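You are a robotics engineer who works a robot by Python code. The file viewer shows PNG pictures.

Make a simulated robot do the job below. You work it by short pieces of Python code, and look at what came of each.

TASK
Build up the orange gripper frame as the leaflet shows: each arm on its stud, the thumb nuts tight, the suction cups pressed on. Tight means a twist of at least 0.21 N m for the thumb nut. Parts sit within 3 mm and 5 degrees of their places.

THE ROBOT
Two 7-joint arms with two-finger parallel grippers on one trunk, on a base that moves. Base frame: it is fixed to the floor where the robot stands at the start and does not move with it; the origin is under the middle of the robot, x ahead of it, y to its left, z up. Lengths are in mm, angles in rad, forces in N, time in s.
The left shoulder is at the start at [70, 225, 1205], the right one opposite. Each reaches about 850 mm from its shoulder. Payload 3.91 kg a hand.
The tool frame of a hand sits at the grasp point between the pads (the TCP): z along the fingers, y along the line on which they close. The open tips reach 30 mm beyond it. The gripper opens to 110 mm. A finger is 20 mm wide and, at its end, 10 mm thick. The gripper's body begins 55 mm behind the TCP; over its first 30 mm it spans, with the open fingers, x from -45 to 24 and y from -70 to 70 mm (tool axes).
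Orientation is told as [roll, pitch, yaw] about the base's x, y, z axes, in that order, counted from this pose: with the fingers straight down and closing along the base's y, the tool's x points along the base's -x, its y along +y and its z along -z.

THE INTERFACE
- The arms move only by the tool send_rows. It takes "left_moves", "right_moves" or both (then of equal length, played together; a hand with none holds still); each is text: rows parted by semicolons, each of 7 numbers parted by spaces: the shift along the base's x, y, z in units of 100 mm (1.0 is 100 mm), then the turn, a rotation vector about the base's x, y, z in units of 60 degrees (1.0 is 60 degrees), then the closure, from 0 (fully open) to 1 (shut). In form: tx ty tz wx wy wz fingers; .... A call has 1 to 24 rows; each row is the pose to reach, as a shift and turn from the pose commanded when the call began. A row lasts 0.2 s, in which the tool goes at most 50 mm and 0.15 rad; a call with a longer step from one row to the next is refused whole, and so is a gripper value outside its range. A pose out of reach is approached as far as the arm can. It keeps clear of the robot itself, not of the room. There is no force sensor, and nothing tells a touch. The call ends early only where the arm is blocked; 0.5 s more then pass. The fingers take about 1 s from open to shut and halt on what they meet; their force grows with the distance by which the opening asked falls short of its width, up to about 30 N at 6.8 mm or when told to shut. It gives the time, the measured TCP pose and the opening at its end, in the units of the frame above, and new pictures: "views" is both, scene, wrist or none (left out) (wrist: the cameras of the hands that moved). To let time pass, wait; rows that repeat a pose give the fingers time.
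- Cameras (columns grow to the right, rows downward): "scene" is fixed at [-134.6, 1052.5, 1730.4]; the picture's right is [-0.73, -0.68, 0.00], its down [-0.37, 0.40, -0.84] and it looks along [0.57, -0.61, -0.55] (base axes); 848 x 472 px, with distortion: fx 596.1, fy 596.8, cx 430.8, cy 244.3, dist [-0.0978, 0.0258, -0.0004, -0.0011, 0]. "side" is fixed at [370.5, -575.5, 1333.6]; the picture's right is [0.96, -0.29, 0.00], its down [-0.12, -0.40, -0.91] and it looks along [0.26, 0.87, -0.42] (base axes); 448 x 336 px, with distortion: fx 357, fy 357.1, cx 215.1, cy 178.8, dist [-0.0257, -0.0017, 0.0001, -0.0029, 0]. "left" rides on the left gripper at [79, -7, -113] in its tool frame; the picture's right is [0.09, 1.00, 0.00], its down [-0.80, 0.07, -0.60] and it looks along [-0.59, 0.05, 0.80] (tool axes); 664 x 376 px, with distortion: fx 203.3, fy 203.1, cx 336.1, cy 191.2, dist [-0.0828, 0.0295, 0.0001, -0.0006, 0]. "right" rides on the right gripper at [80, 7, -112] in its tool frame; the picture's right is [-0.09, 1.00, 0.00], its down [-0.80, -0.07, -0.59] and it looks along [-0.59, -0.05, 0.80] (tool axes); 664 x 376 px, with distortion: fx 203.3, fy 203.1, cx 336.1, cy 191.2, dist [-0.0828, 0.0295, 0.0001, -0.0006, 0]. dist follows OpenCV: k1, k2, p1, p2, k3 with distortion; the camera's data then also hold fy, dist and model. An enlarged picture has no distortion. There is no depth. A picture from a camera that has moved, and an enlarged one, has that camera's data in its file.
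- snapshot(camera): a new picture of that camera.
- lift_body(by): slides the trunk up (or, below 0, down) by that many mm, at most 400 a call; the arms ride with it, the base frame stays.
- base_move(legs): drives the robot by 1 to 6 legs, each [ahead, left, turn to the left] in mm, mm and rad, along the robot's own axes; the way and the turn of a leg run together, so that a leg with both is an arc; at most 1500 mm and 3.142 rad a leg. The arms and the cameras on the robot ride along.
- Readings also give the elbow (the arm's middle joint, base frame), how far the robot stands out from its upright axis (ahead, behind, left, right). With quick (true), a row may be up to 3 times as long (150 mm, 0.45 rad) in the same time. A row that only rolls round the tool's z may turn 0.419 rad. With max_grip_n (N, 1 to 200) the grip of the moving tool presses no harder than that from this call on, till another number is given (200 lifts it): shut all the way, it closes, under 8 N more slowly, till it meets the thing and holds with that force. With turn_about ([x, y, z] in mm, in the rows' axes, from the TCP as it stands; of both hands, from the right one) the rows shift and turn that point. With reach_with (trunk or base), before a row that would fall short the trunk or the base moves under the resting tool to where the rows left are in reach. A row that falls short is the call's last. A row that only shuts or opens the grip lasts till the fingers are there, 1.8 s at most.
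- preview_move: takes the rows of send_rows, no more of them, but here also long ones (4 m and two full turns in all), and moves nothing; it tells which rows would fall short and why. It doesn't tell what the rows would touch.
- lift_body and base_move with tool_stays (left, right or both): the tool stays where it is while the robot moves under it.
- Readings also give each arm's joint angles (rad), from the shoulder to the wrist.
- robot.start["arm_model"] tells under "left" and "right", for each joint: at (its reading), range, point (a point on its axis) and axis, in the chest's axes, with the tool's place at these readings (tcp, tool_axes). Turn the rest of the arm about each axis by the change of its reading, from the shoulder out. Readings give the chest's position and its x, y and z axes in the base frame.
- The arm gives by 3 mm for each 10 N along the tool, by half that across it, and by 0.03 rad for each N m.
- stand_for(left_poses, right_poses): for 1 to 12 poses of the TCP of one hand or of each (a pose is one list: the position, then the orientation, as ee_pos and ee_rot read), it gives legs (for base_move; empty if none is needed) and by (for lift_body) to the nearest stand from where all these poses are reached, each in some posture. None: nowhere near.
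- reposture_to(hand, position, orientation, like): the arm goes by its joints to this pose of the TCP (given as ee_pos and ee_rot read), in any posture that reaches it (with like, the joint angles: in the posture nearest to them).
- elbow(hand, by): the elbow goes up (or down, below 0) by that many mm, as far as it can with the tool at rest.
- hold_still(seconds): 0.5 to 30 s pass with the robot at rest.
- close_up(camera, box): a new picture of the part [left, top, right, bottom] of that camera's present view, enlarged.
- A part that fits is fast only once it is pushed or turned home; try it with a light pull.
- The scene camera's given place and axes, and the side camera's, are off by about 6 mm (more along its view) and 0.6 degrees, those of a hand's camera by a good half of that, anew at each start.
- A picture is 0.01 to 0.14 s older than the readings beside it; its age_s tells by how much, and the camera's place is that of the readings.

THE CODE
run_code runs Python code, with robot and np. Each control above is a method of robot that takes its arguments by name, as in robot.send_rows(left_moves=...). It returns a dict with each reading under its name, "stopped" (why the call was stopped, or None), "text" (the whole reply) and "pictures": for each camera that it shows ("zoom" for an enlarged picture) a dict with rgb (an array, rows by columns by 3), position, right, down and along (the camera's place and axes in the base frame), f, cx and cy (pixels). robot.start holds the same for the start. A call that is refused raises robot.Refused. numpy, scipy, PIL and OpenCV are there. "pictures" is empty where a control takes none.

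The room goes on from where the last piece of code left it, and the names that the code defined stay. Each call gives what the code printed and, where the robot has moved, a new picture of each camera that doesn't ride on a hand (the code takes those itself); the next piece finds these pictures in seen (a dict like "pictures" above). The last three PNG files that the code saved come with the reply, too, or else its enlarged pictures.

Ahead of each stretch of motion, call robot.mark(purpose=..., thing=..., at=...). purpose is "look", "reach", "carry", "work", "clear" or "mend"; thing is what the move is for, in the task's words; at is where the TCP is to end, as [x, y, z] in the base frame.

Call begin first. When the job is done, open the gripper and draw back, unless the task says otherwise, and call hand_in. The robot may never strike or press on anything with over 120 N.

Request:
begin()

```text
The code runs in /workdir/runs/start0.
clock: 0.0
left_ee_pos: [364.0, 298.0, 1226.0]
left_ee_rot: [-0.004, 0.002, 0.0]
left_finger_gap: 110.0
left_joint angles: [0.065, 2.541, 0.407, 1.979, -1.429, 1.049, 2.246]
left_elbow: [70.4, 386.9, 1457.9]
right_ee_pos: [375.8, -12.6, 1254.9]
right_ee_rot: [0.0, -0.001, -0.001]
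right_finger_gap: 109.7
right_joint angles: [2.721, 0.182, -1.918, 1.641, -1.461, 1.108, 2.882]
right_elbow: [198.5, -259.8, 1475.3]
trunk travel left (down, up): [-700.0, 240.0]
robot x, y, heading: [0.5, 2.5, 0.003]
stands out: [422.0, 265.0, 468.0, 324.0]
chest position: [4.2, 1.6, 1203.9]
chest axes: [[1.0, 0.0, -0.0028], [0.0, 1.0, -0.0012], [0.0028, 0.0012, 1.0]]
at 0 s; pictures: scene, side
```

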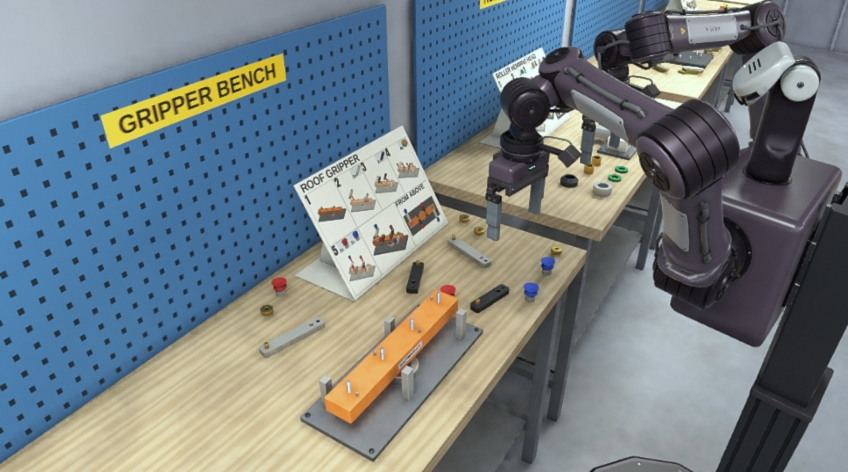

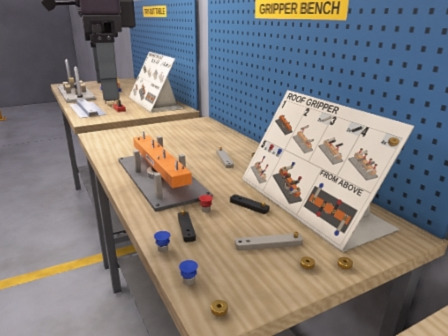

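```python
import json
from PIL import Image
def save(p,n): Image.fromarray(p['rgb']).save(n)
print(robot.start.keys())
r=robot.close_up(camera='side',box=[240,85,405,255]); print(r['text']); save(r['pictures']['zoom'],'a.png')
r=robot.close_up(camera='scene',box=[285,120,455,305]); save(r['pictures']['zoom'],'b.png')
r=robot.close_up(camera='scene',box=[240,200,600,470]); save(r['pictures']['zoom'],'c.png')
print({k:v for k,v in r['pictures']['zoom'].items() if k!='rgb'}, r['pictures']['zoom']['rgb'].shape)
print(robot.start['arm_model'])
```

```text
dict_keys(['stopped', 'text', 'clock', 'left_ee_pos', 'left_ee_rot', 'left_finger_gap', 'left_joint angles', 'left_elbow', 'right_ee_pos', 'right_ee_rot', 'right_finger_gap', 'right_joint angles', 'right_elbow', 'trunk travel left (down, up)', 'robot x, y, heading', 'stands out', 'chest position', 'chest axes', 'pictures', 'arm_model'])
1.93 times; it has an f, cx and cy of its own
{'position': array([-134.6, 1052.5, 1730.4]), 'right': array([-0.7302, -0.6832,  0.    ]), 'down': array([-0.3741,  0.3998, -0.8368]), 'along': array([ 0.5717, -0.611 , -0.5475]), 'f': 1028.7, 'cx': 442.7, 'cy': 77.0, 'age_s': 0.023} (475, 848, 3)
{'left': {'at': [0.06388, 2.5412, 0.40701, 1.9792, -1.4303, 1.04929, 2.24606], 'range': [[-1.15192, 2.96706], [-0.40143, 2.56563], [-2.56563, 2.56563], [0.03491, 2.51327], [-1.46608, 1.46608], [-2.00713, 2.00713], [-3.00197, 3.00197]], 'point': [[66.6, 153.6, 0.6], [66.6, 223.6, 0.6], [61.7, 274.4, 74.8], [68.2, 386.3, 253.5], [316.3, 244.6, 251.9], [357.1, 295.4, 214.8], [357.4, 295.5, 159.8]], 'axis': [[0.0, -1.0, -0.0012], [0.9978, -0.0001, 0.0667], [0.055, -0.564, -0.8239], [0.4296, 0.7582, -0.4904], [-0.3075, -0.3878, -0.869], [-0.7805, 0.6252, -0.0028], [-0.0046, -0.0013, 1.0]], 'slides': [False,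 False, False, False, False, False, False], 'tcp': [358.0, 295.7, 24.8], 'tool_axes': [[-1.0, 0.0, -0.0046], [0.0, 1.0, 0.0013], [0.0046, 0.0013, -1.0]]}, 'right': {'at': [2.72027, 0.18134, -1.91759, 1.64113, -1.46119, 1.10898, 2.88119], 'range': [[-1.15192, 2.96706], [-0.40143, 2.56563], [-2.56563, 2.56563], [0.03491, 2.51327], [-1.46608, 1.46608], [-2.00713, 2.00713], [-3.00197, 3.00197]], 'point': [[66.6, -156.4, 0.2], [66.6, -226.4, 0.1], [102.6, -242.7, 81.0], [194.2, -262.3, 270.0], [302.6, 2.0, 275.1], [367.6, -15.2, 242.0], [368.0, -15.1, 187.0]], 'axis': [[0.0, -1.0, -0.0012], [0.9137, 0.0005, -0.4064], [0.3998, -0.1813, 0.8985], [-0.8344, 0.3338, 0.4386], [0.4254, -0.1159, 0.8975], [0.2571, 0.9664, 0.003], [0.0058, 0.0015, -1.0]], 'slides': [False, False, False, False, False, False, False], 'tcp': [368.7, -14.9, 52.0], 'tool_axes': [[-1.0, -0.0004, -0.0058], [-0.0004, 1.0, 0.0015], [0.0058, 0.0015, -1.0]]}}
at 0 s; pictures: a.png, b.png, c.png
```

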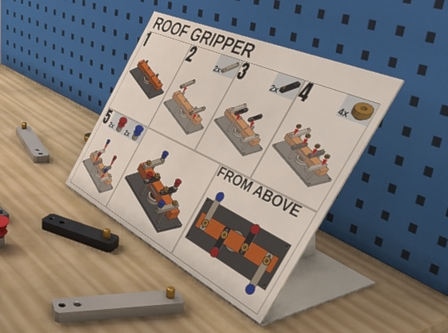

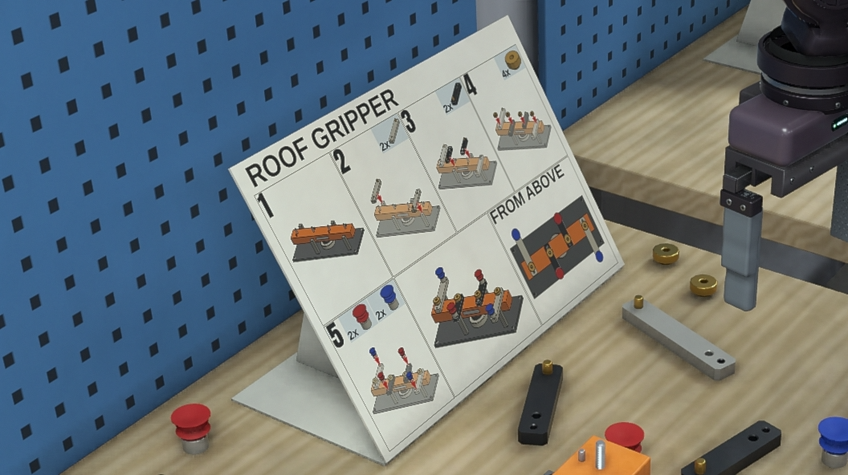

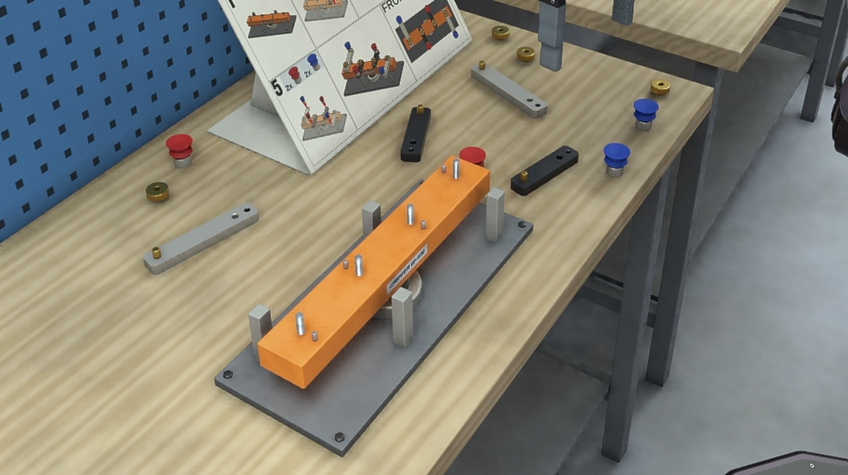

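```python
import cv2
def zoom(cam,box,name=None,scale=None):
    r=robot.close_up(camera=cam,box=[int(b) for b in box]); p=r['pictures']['zoom']
    if name:
        im=p['rgb']
        if scale: im=cv2.resize(im,None,fx=scale,fy=scale,interpolation=cv2.INTER_CUBIC)
        Image.fromarray(im).save(name)
    return p
zoom('scene',[390,180,450,250],'a.png',1.5)
zoom('side',[300,175,375,245],'b.png',2)
zoom('scene',[330,210,420,290],'c.png',1.5)
```

```text
at 0 s; pictures: a.png, b.png, c.png
```

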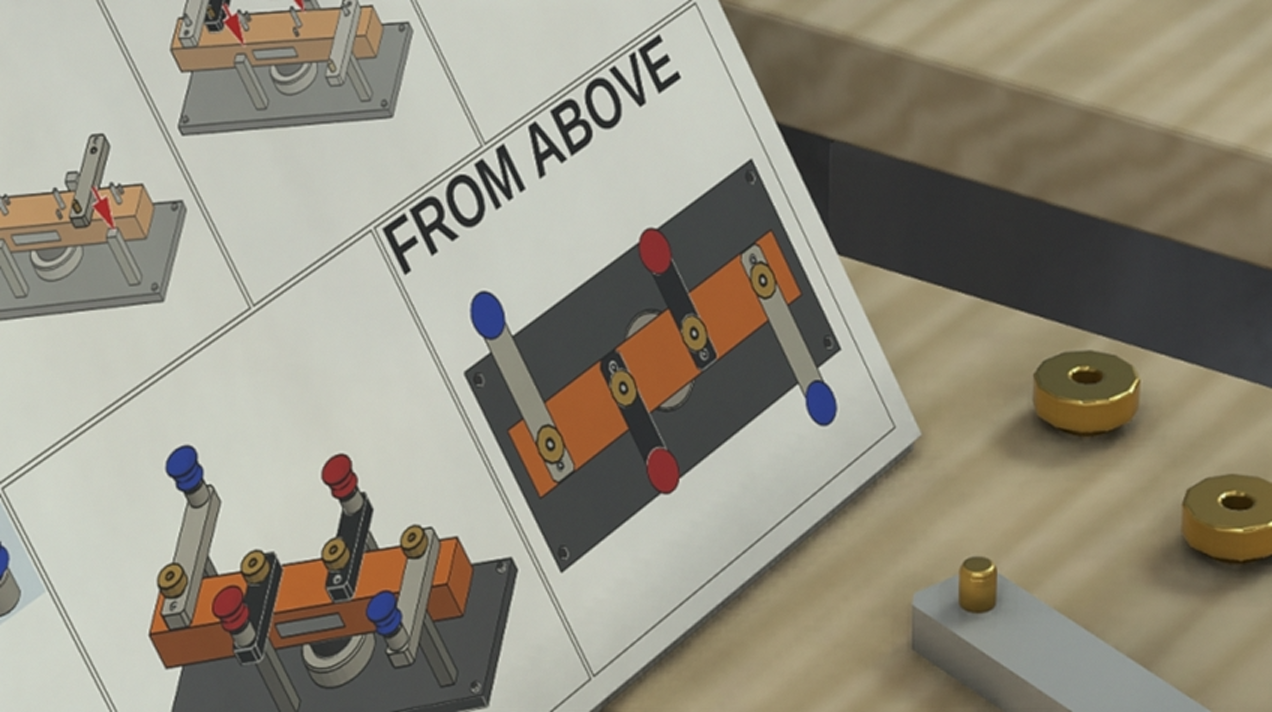

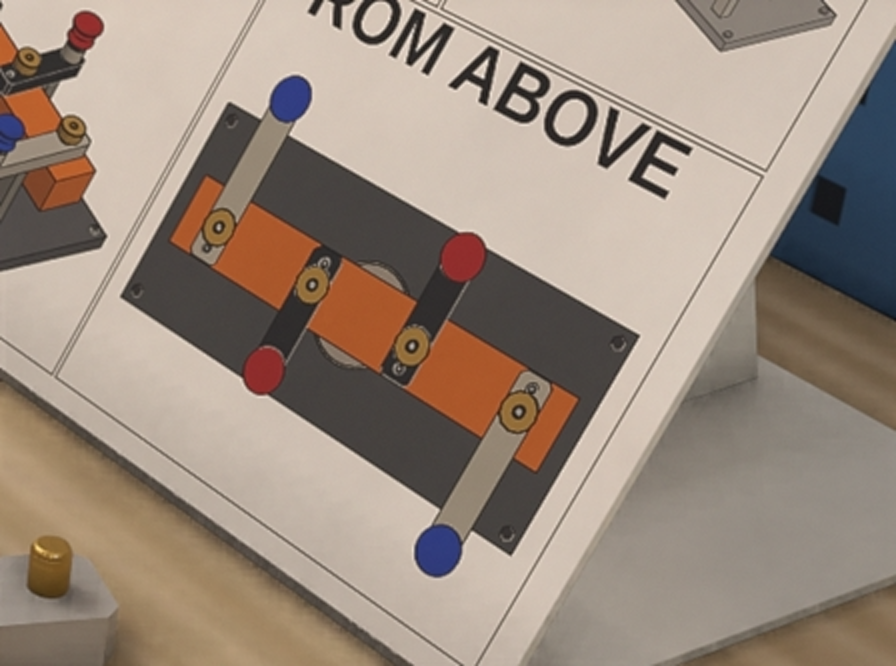

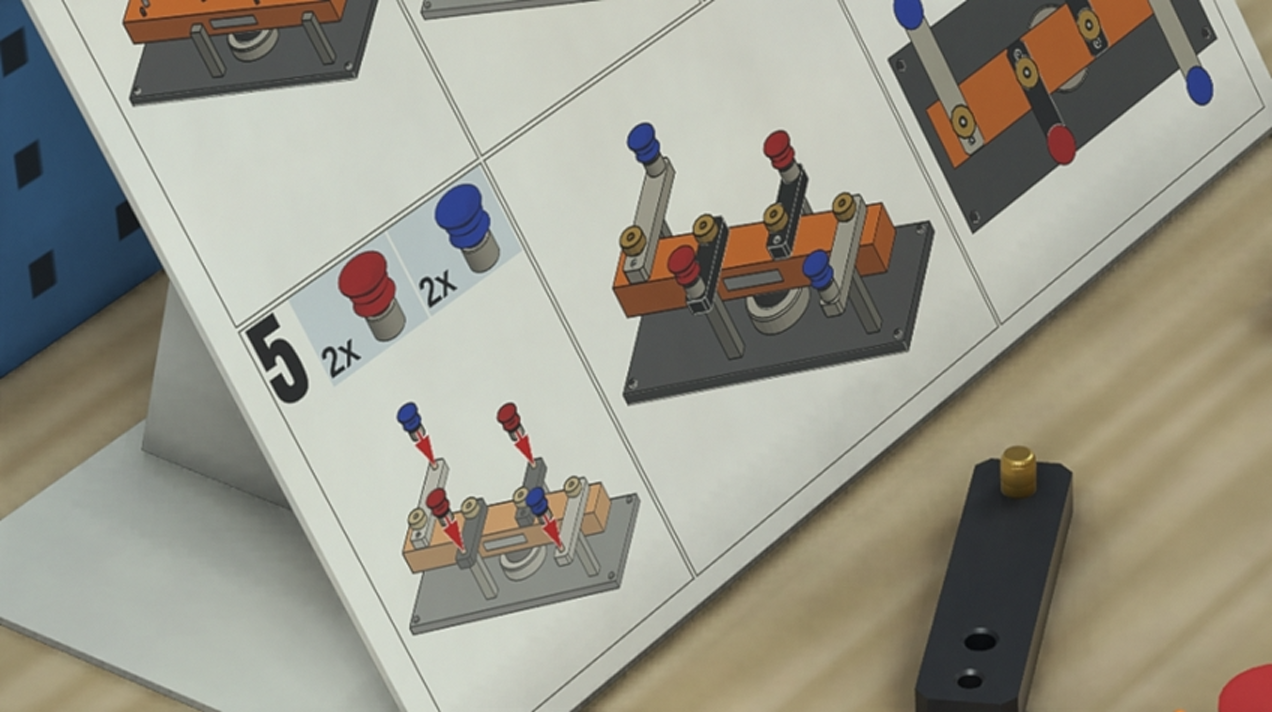

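```python
L0=robot.snapshot(camera='left')['pictures']['left']; R0=robot.snapshot(camera='right')['pictures']['right']
def sv(p,n,s=2):
    Image.fromarray(cv2.resize(p['rgb'],None,fx=s,fy=s,interpolation=cv2.INTER_CUBIC)).save(n)
sv(L0,'a.png');sv(R0,'b.png')
print({k:v for k,v in L0.items() if k!='rgb'});print({k:v for k,v in R0.items() if k!='rgb'})
print({k:v for k,v in robot.start['pictures']['scene'].items() if k!='rgb'})
```

```text
{'position': array([ 286.6,  291.3, 1340.4]), 'right': array([-0.0886,  0.996 , -0.0013]), 'down': array([0.8006, 0.072 , 0.5949]), 'along': array([ 0.5927,  0.0517, -0.8037]), 'f': 203.3, 'cx': 336.1, 'cy': 191.2, 'fy': 203.1, 'dist': array([-0.0828,  0.0295,  0.0001, -0.0006,  0.    ]), 'model': 'radial', 'age_s': 0.052}
{'position': array([ 295.3,   -5.1, 1366.6]), 'right': array([ 8.880e-02,  9.961e-01, -5.000e-04]), 'down': array([ 0.8004, -0.071 ,  0.5952]), 'along': array([ 0.5929, -0.0533, -0.8035]), 'f': 203.3, 'cx': 336.1, 'cy': 191.2, 'fy': 203.1, 'dist': array([-0.0828,  0.0295,  0.0001, -0.0006,  0.    ]), 'model': 'radial', 'age_s': 0.027}
{'position': array([-134.6, 1052.5, 1730.4]), 'right': array([-0.7302, -0.6832,  0.    ]), 'down': array([-0.3741,  0.3998, -0.8368]), 'along': array([ 0.5717, -0.611 , -0.5475]), 'f': 596.1, 'cx': 430.8, 'cy': 244.3, 'fy': 596.8, 'dist': array([-0.0978,  0.0258, -0.0004, -0.0011,  0.    ]), 'model': 'radial', 'age_s': 0.023}
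at 0 s; pictures: a.png, b.png
```

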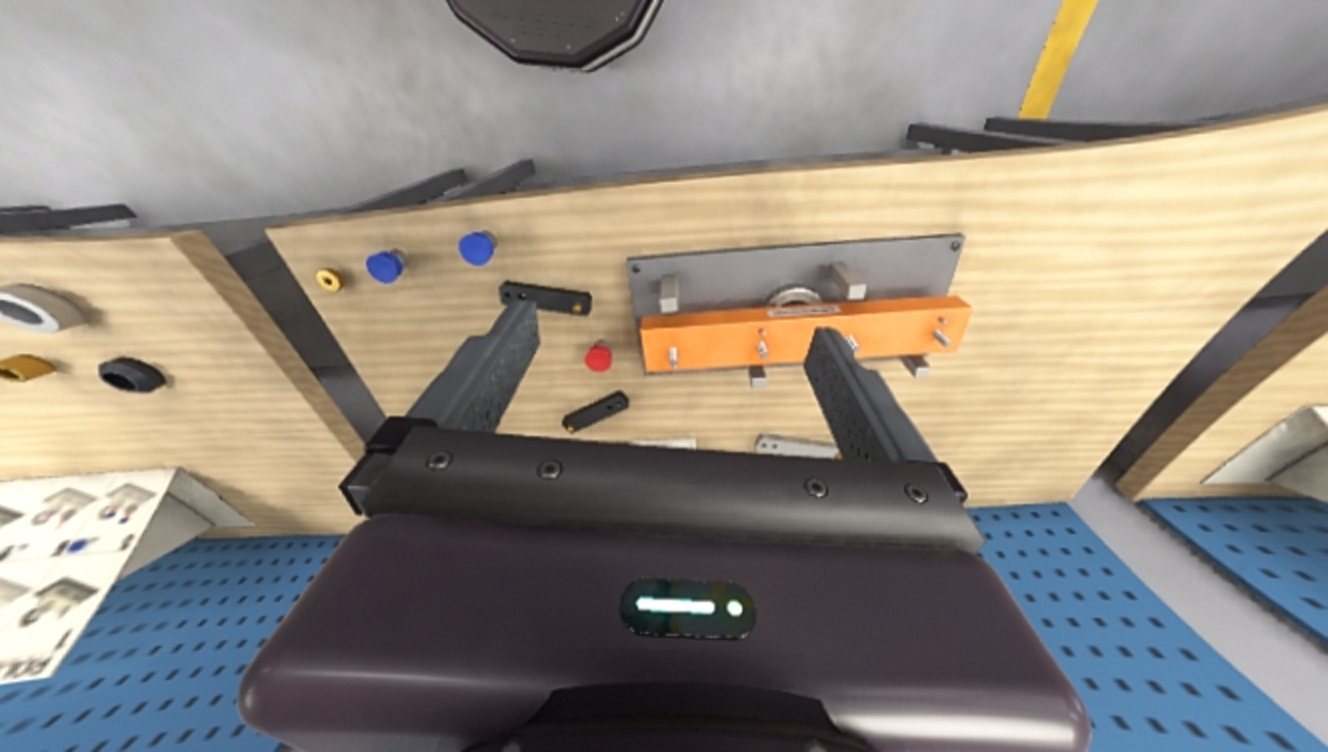

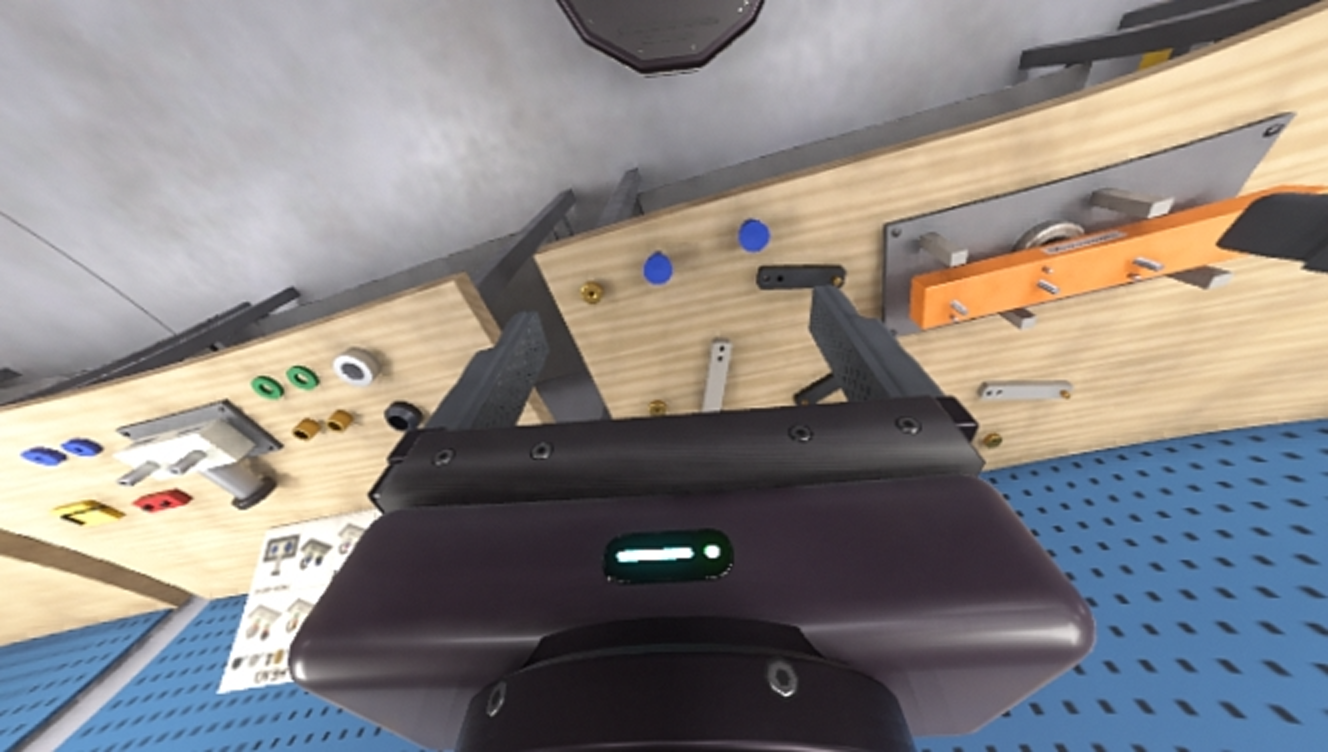

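```python
Z={}
def zm(key,cam,c,half,name=None,scale=1.5):
    W,H={'scene':(848,472),'side':(448,336),'left':(664,376),'right':(664,376)}[cam]
    hx=half; hy=half*H/W
    p=zoom(cam,[max(0,c[0]-hx),max(0,c[1]-hy),min(W,c[0]+hx),min(H,c[1]+hy)],name,scale)
    Z[key]=p
    print(key,p['rgb'].shape,p['f'],p['cx'],p['cy'])
    return p
zm('s1','scene',(365,385),70,'a.png')
zm('s2','scene',(430,320),70,'b.png')
zm('d1','side',(163,165),55,'c.png',2.5);
```

```text
s1 (475, 848, 3) 3562.9 822.1 -607.5
s2 (475, 848, 3) 3594.1 428.4 -217.2
d1 (333, 448, 3) 1431.1 432.7 223.7
at 0 s; pictures: a.png, b.png, c.png
```

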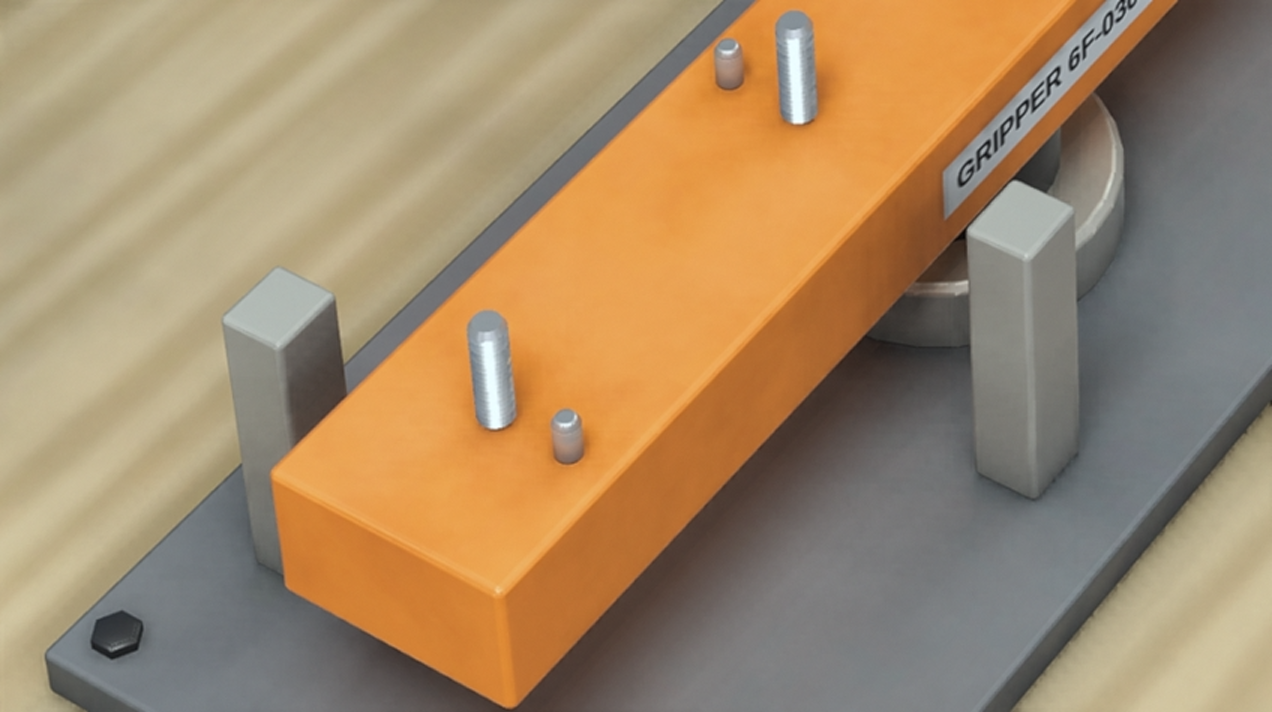

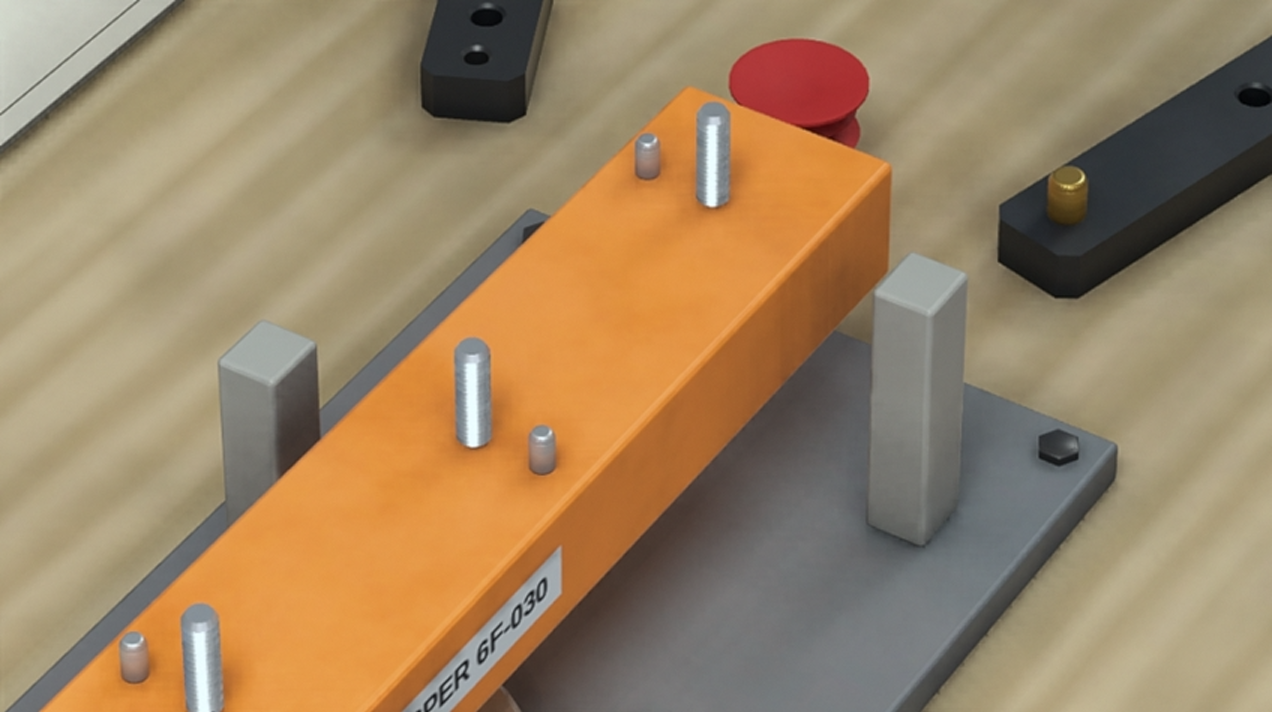

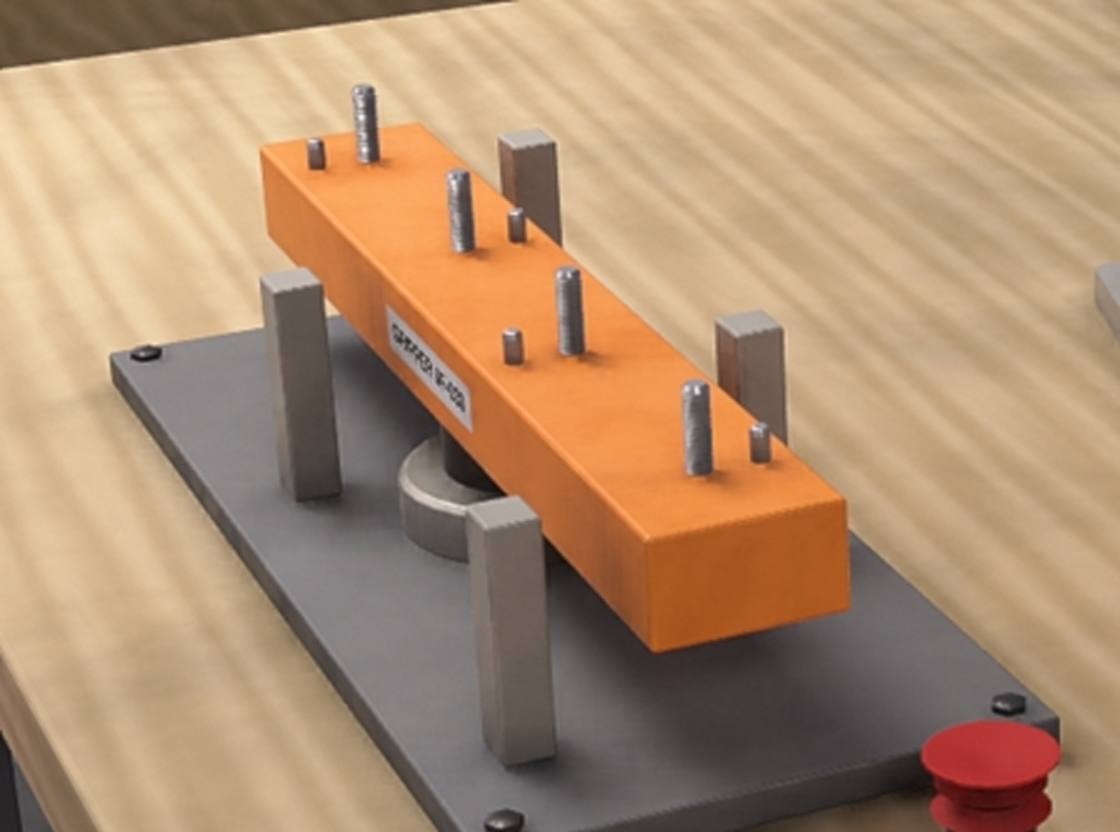

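```python
zm('l1','left',(440,155),56,'a.png',2)
zm('l2','left',(355,160),56,'b.png',2)
zm('l3','left',(280,170),85,'c.png',2);
```

```text
l1 (377, 664, 3) 1124.7 -266.2 401.3
l2 (377, 664, 3) 1186.0 218.3 376.8
l3 (377, 664, 3) 758.4 551.5 273.1
at 0 s; pictures: a.png, b.png, c.png
```

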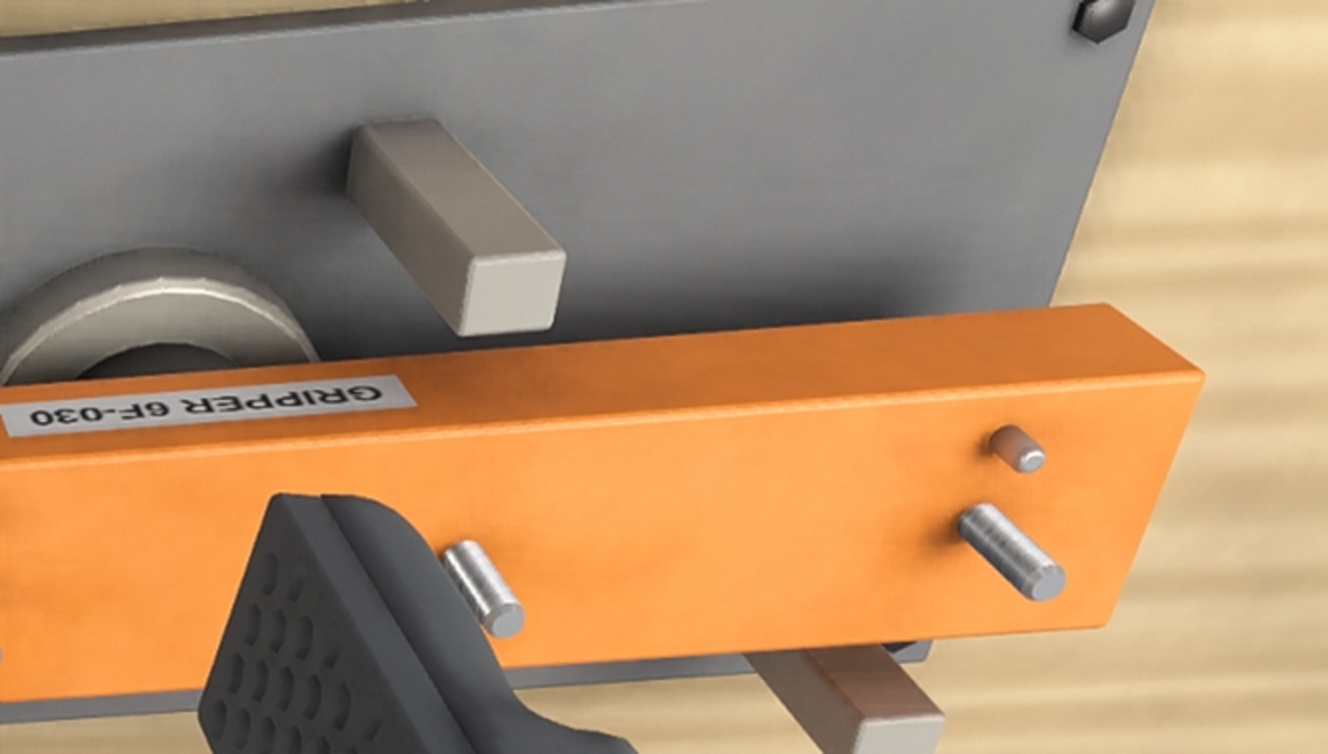

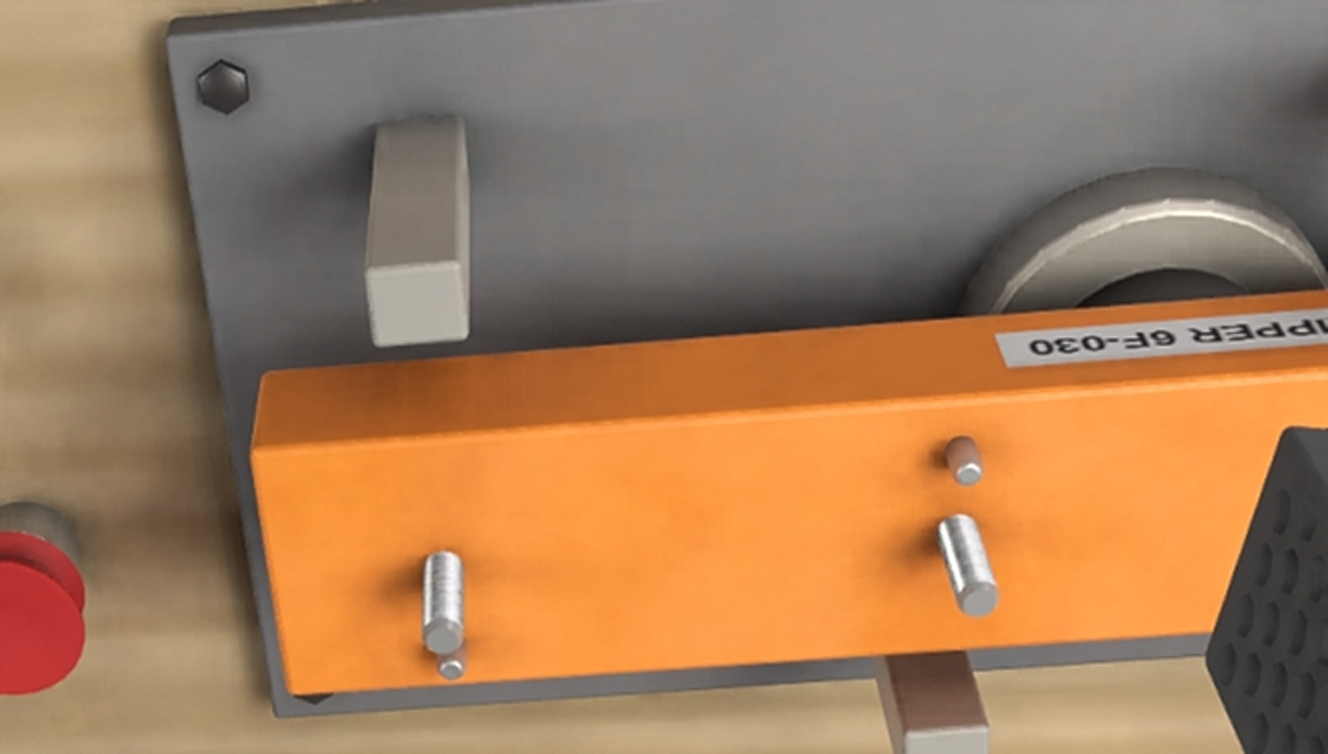

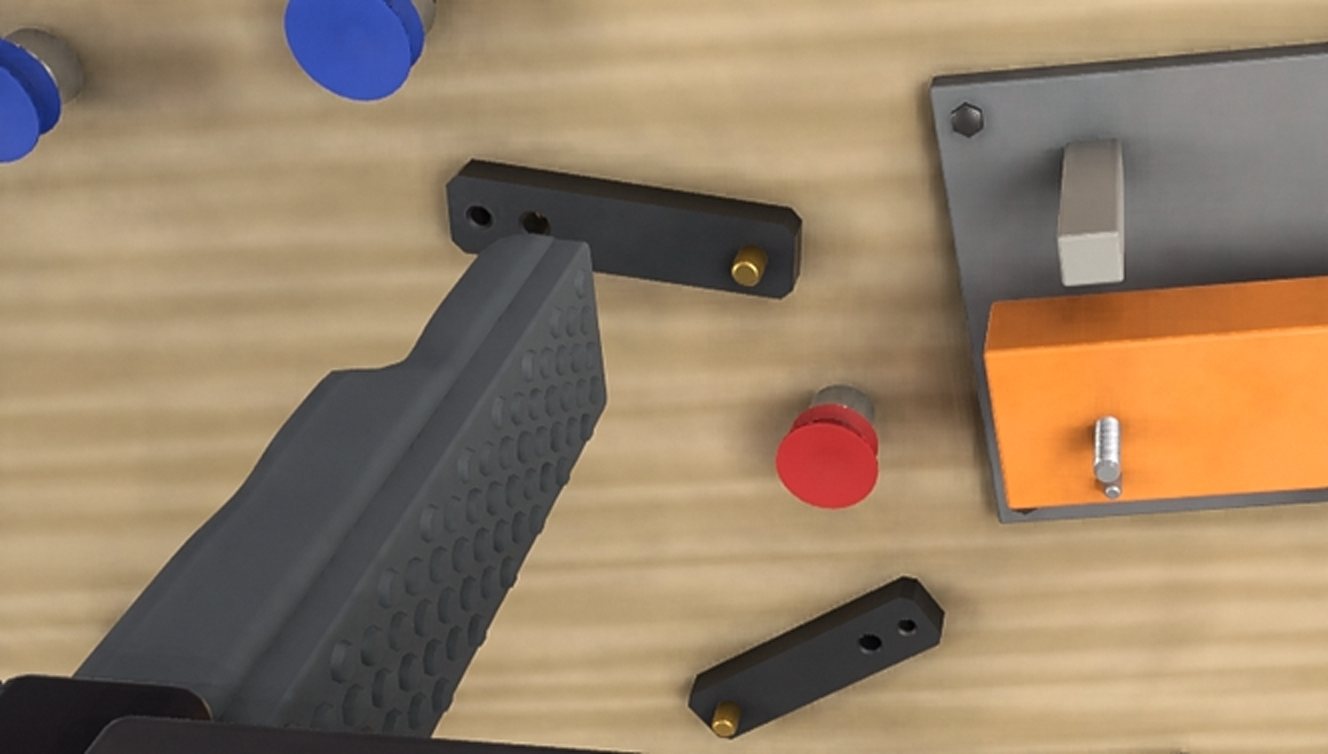

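```python
zm('r1','right',(345,140),65,'a.png',2)
zm('r2','right',(385,175),70,'b.png',2)
zm('r3','right',(520,160),110,'c.png',2);
```

```text
r1 (377, 664, 3) 1014.4 285.5 452.1
r2 (377, 664, 3) 937.0 97.7 268.0
r3 (377, 664, 3) 577.3 -208.1 284.2
at 0 s; pictures: a.png, b.png, c.png
```

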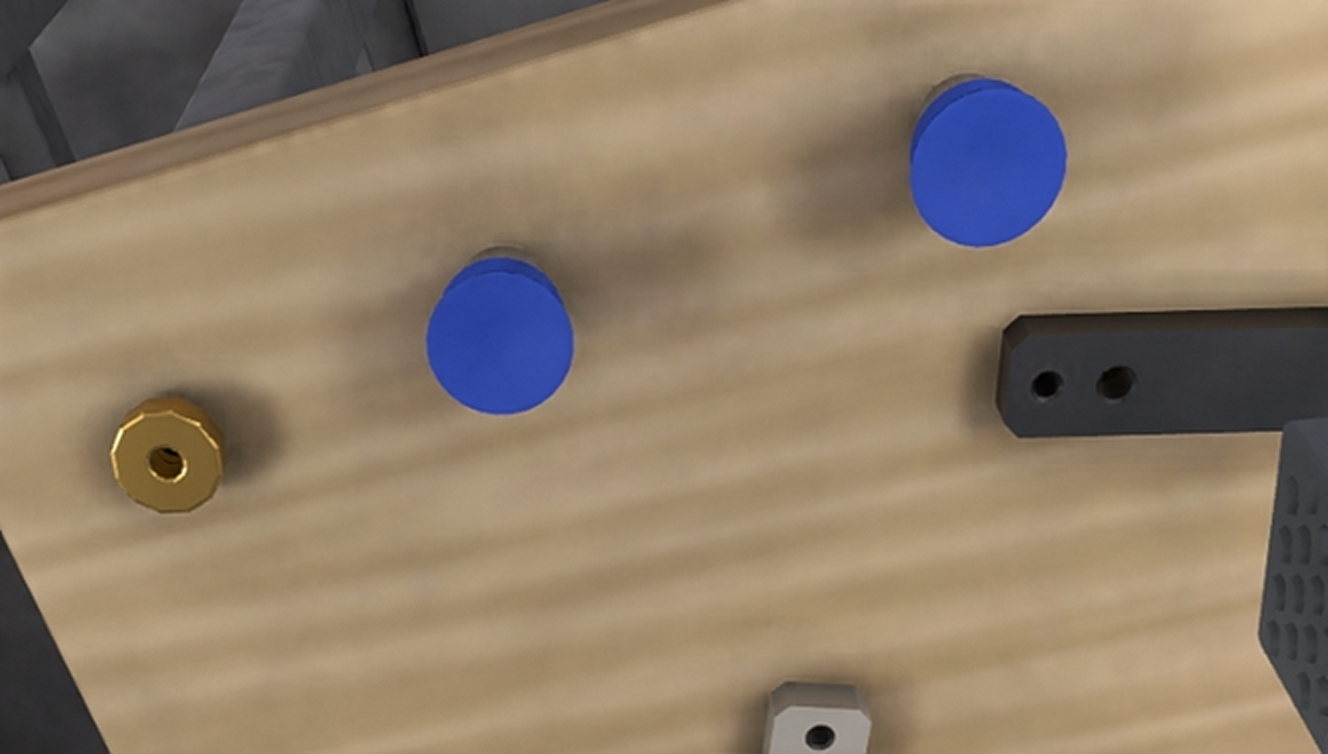

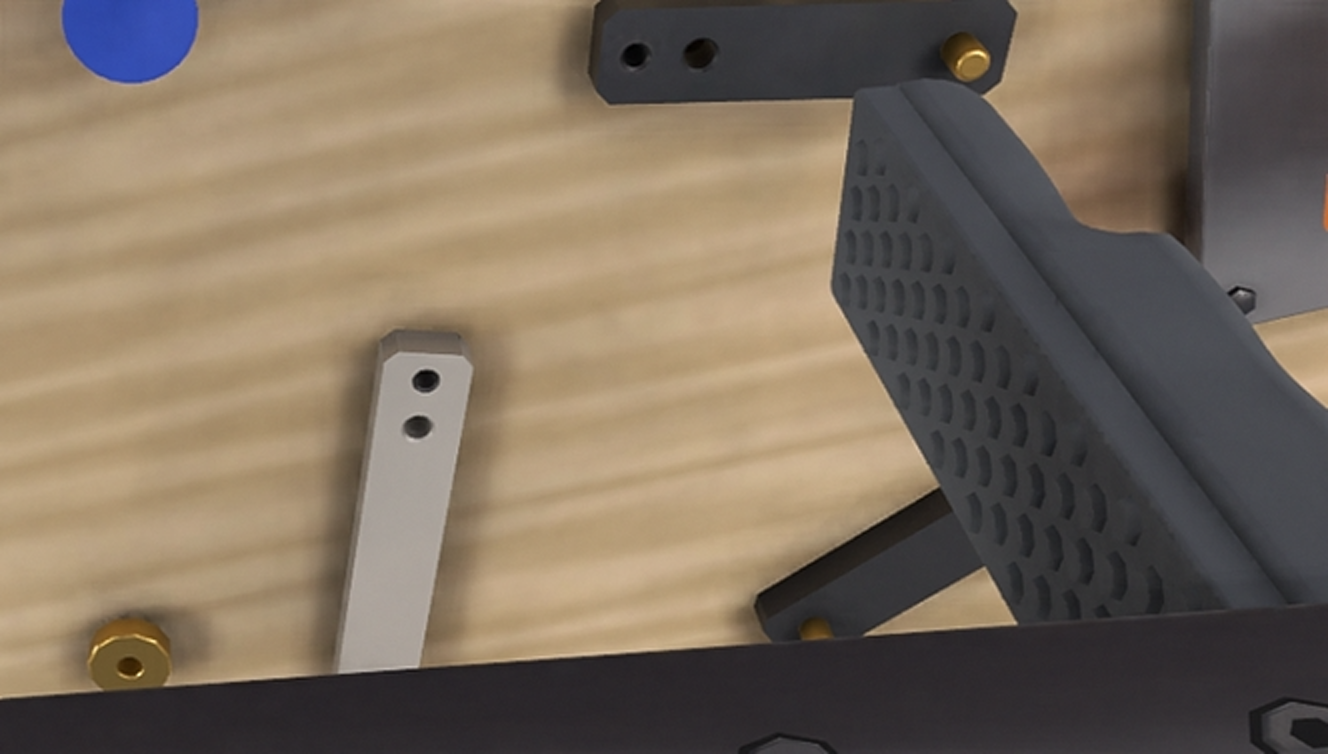

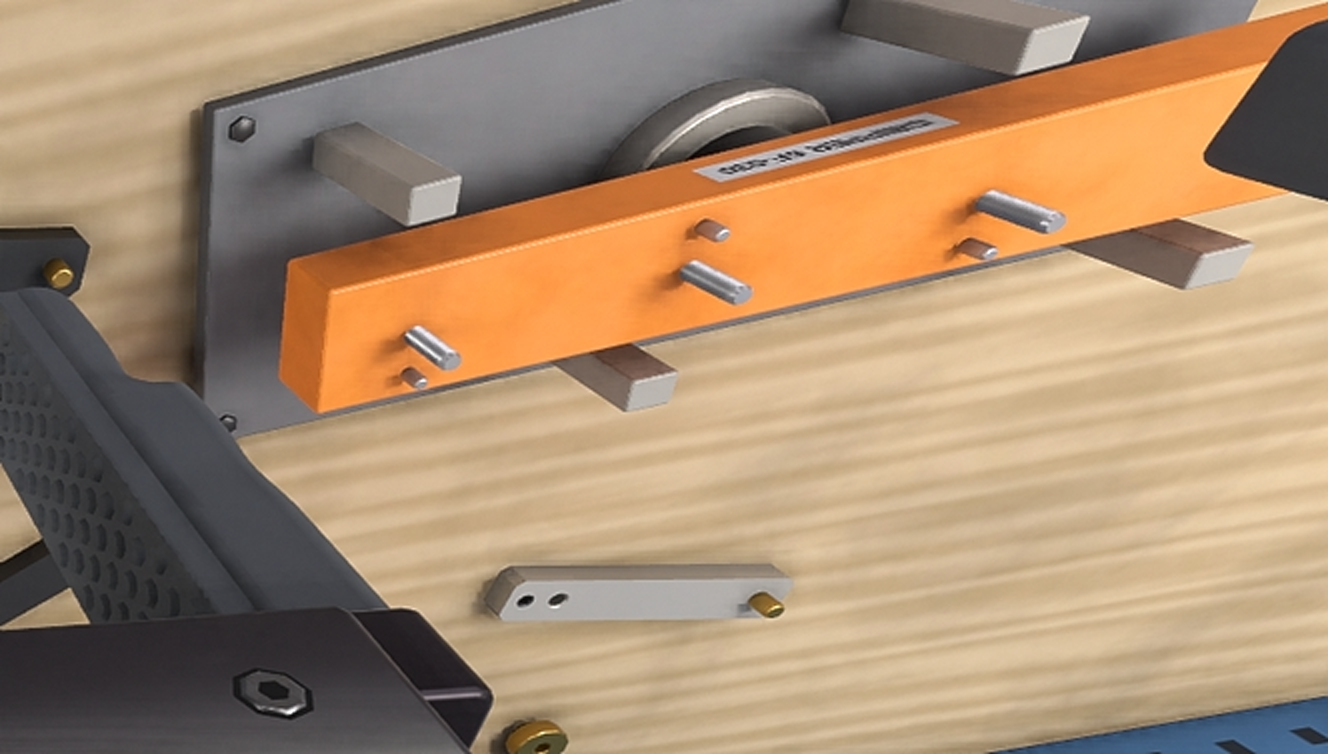

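```python
zm('s3','scene',(290,318),76,'a.png')
zm('s4','scene',(515,278),72,'b.png')
zm('s5','scene',(450,252),78,'c.png');
```

```text
s3 (475, 848, 3) 3254.3 1201.8 -166.7
s4 (475, 848, 3) 3471.7 -70.7 42.4
s5 (475, 848, 3) 3232.3 318.9 198.2
at 0 s; pictures: a.png, b.png, c.png
```

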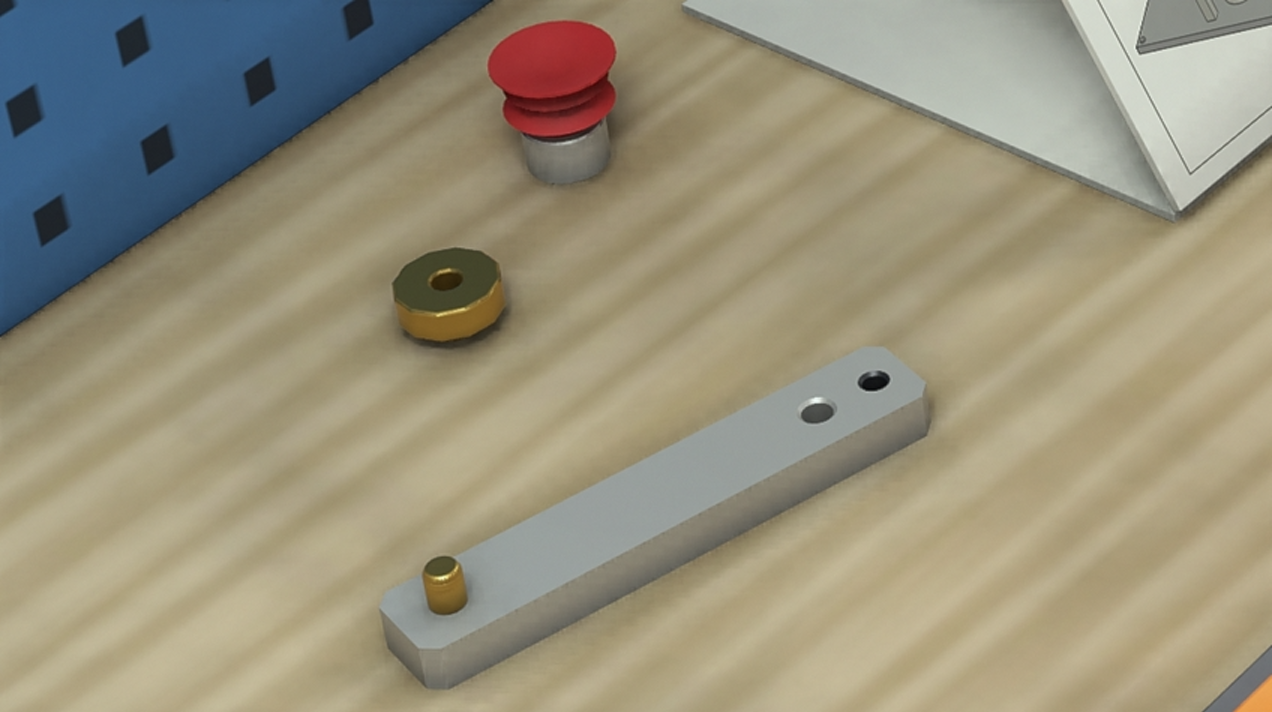

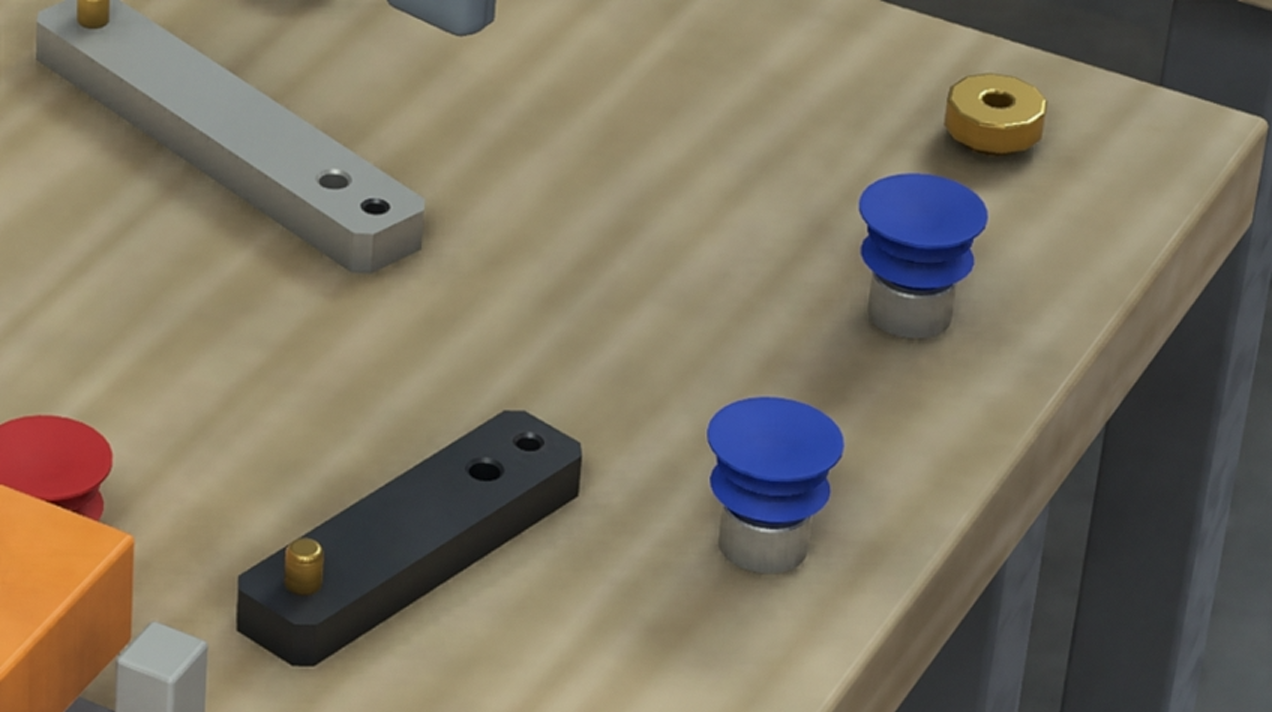

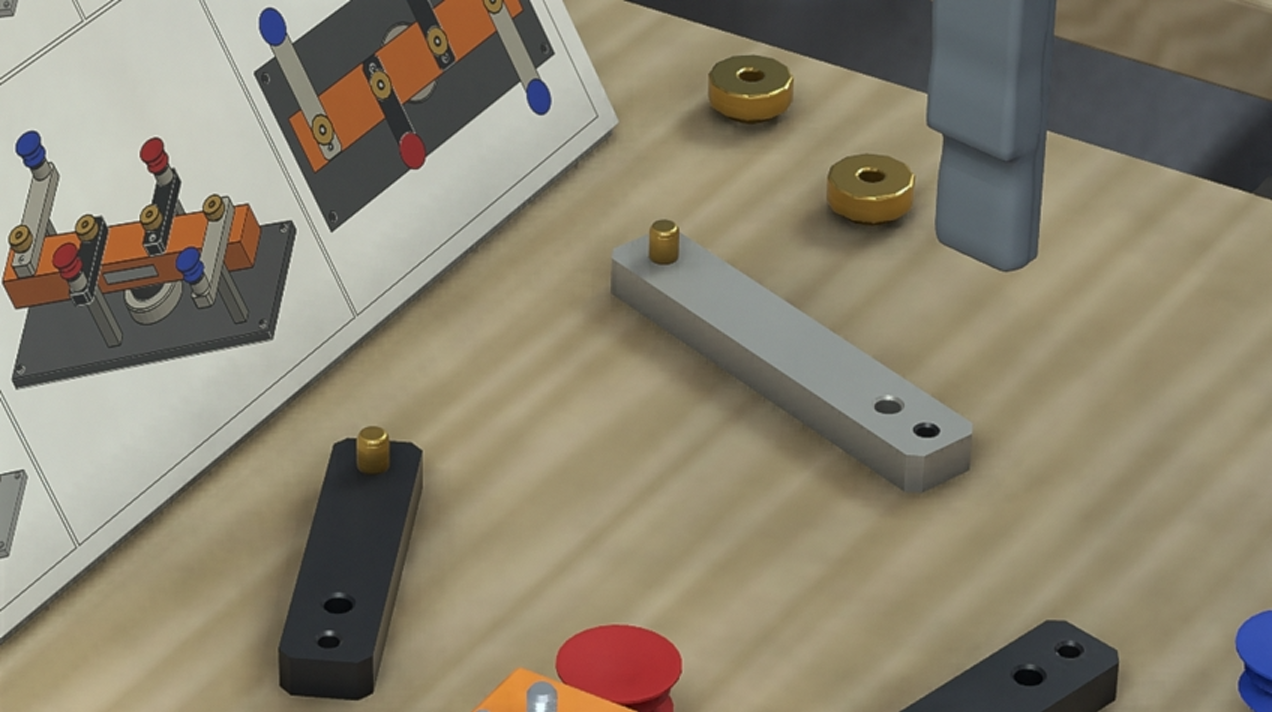

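```python
zm('d2','side',(195,272),58,'a.png',2.5)
zm('d3','side',(292,245),65,'b.png',2.5)
zm('d4','side',(222,195),62,'c.png',2.5);
```

```text
d2 (333, 448, 3) 1355.9 299.9 -187.0
d3 (333, 448, 3) 1211.5 -39.8 -58.3
d4 (333, 448, 3) 1273.6 198.6 110.1
at 0 s; pictures: a.png, b.png, c.png
```

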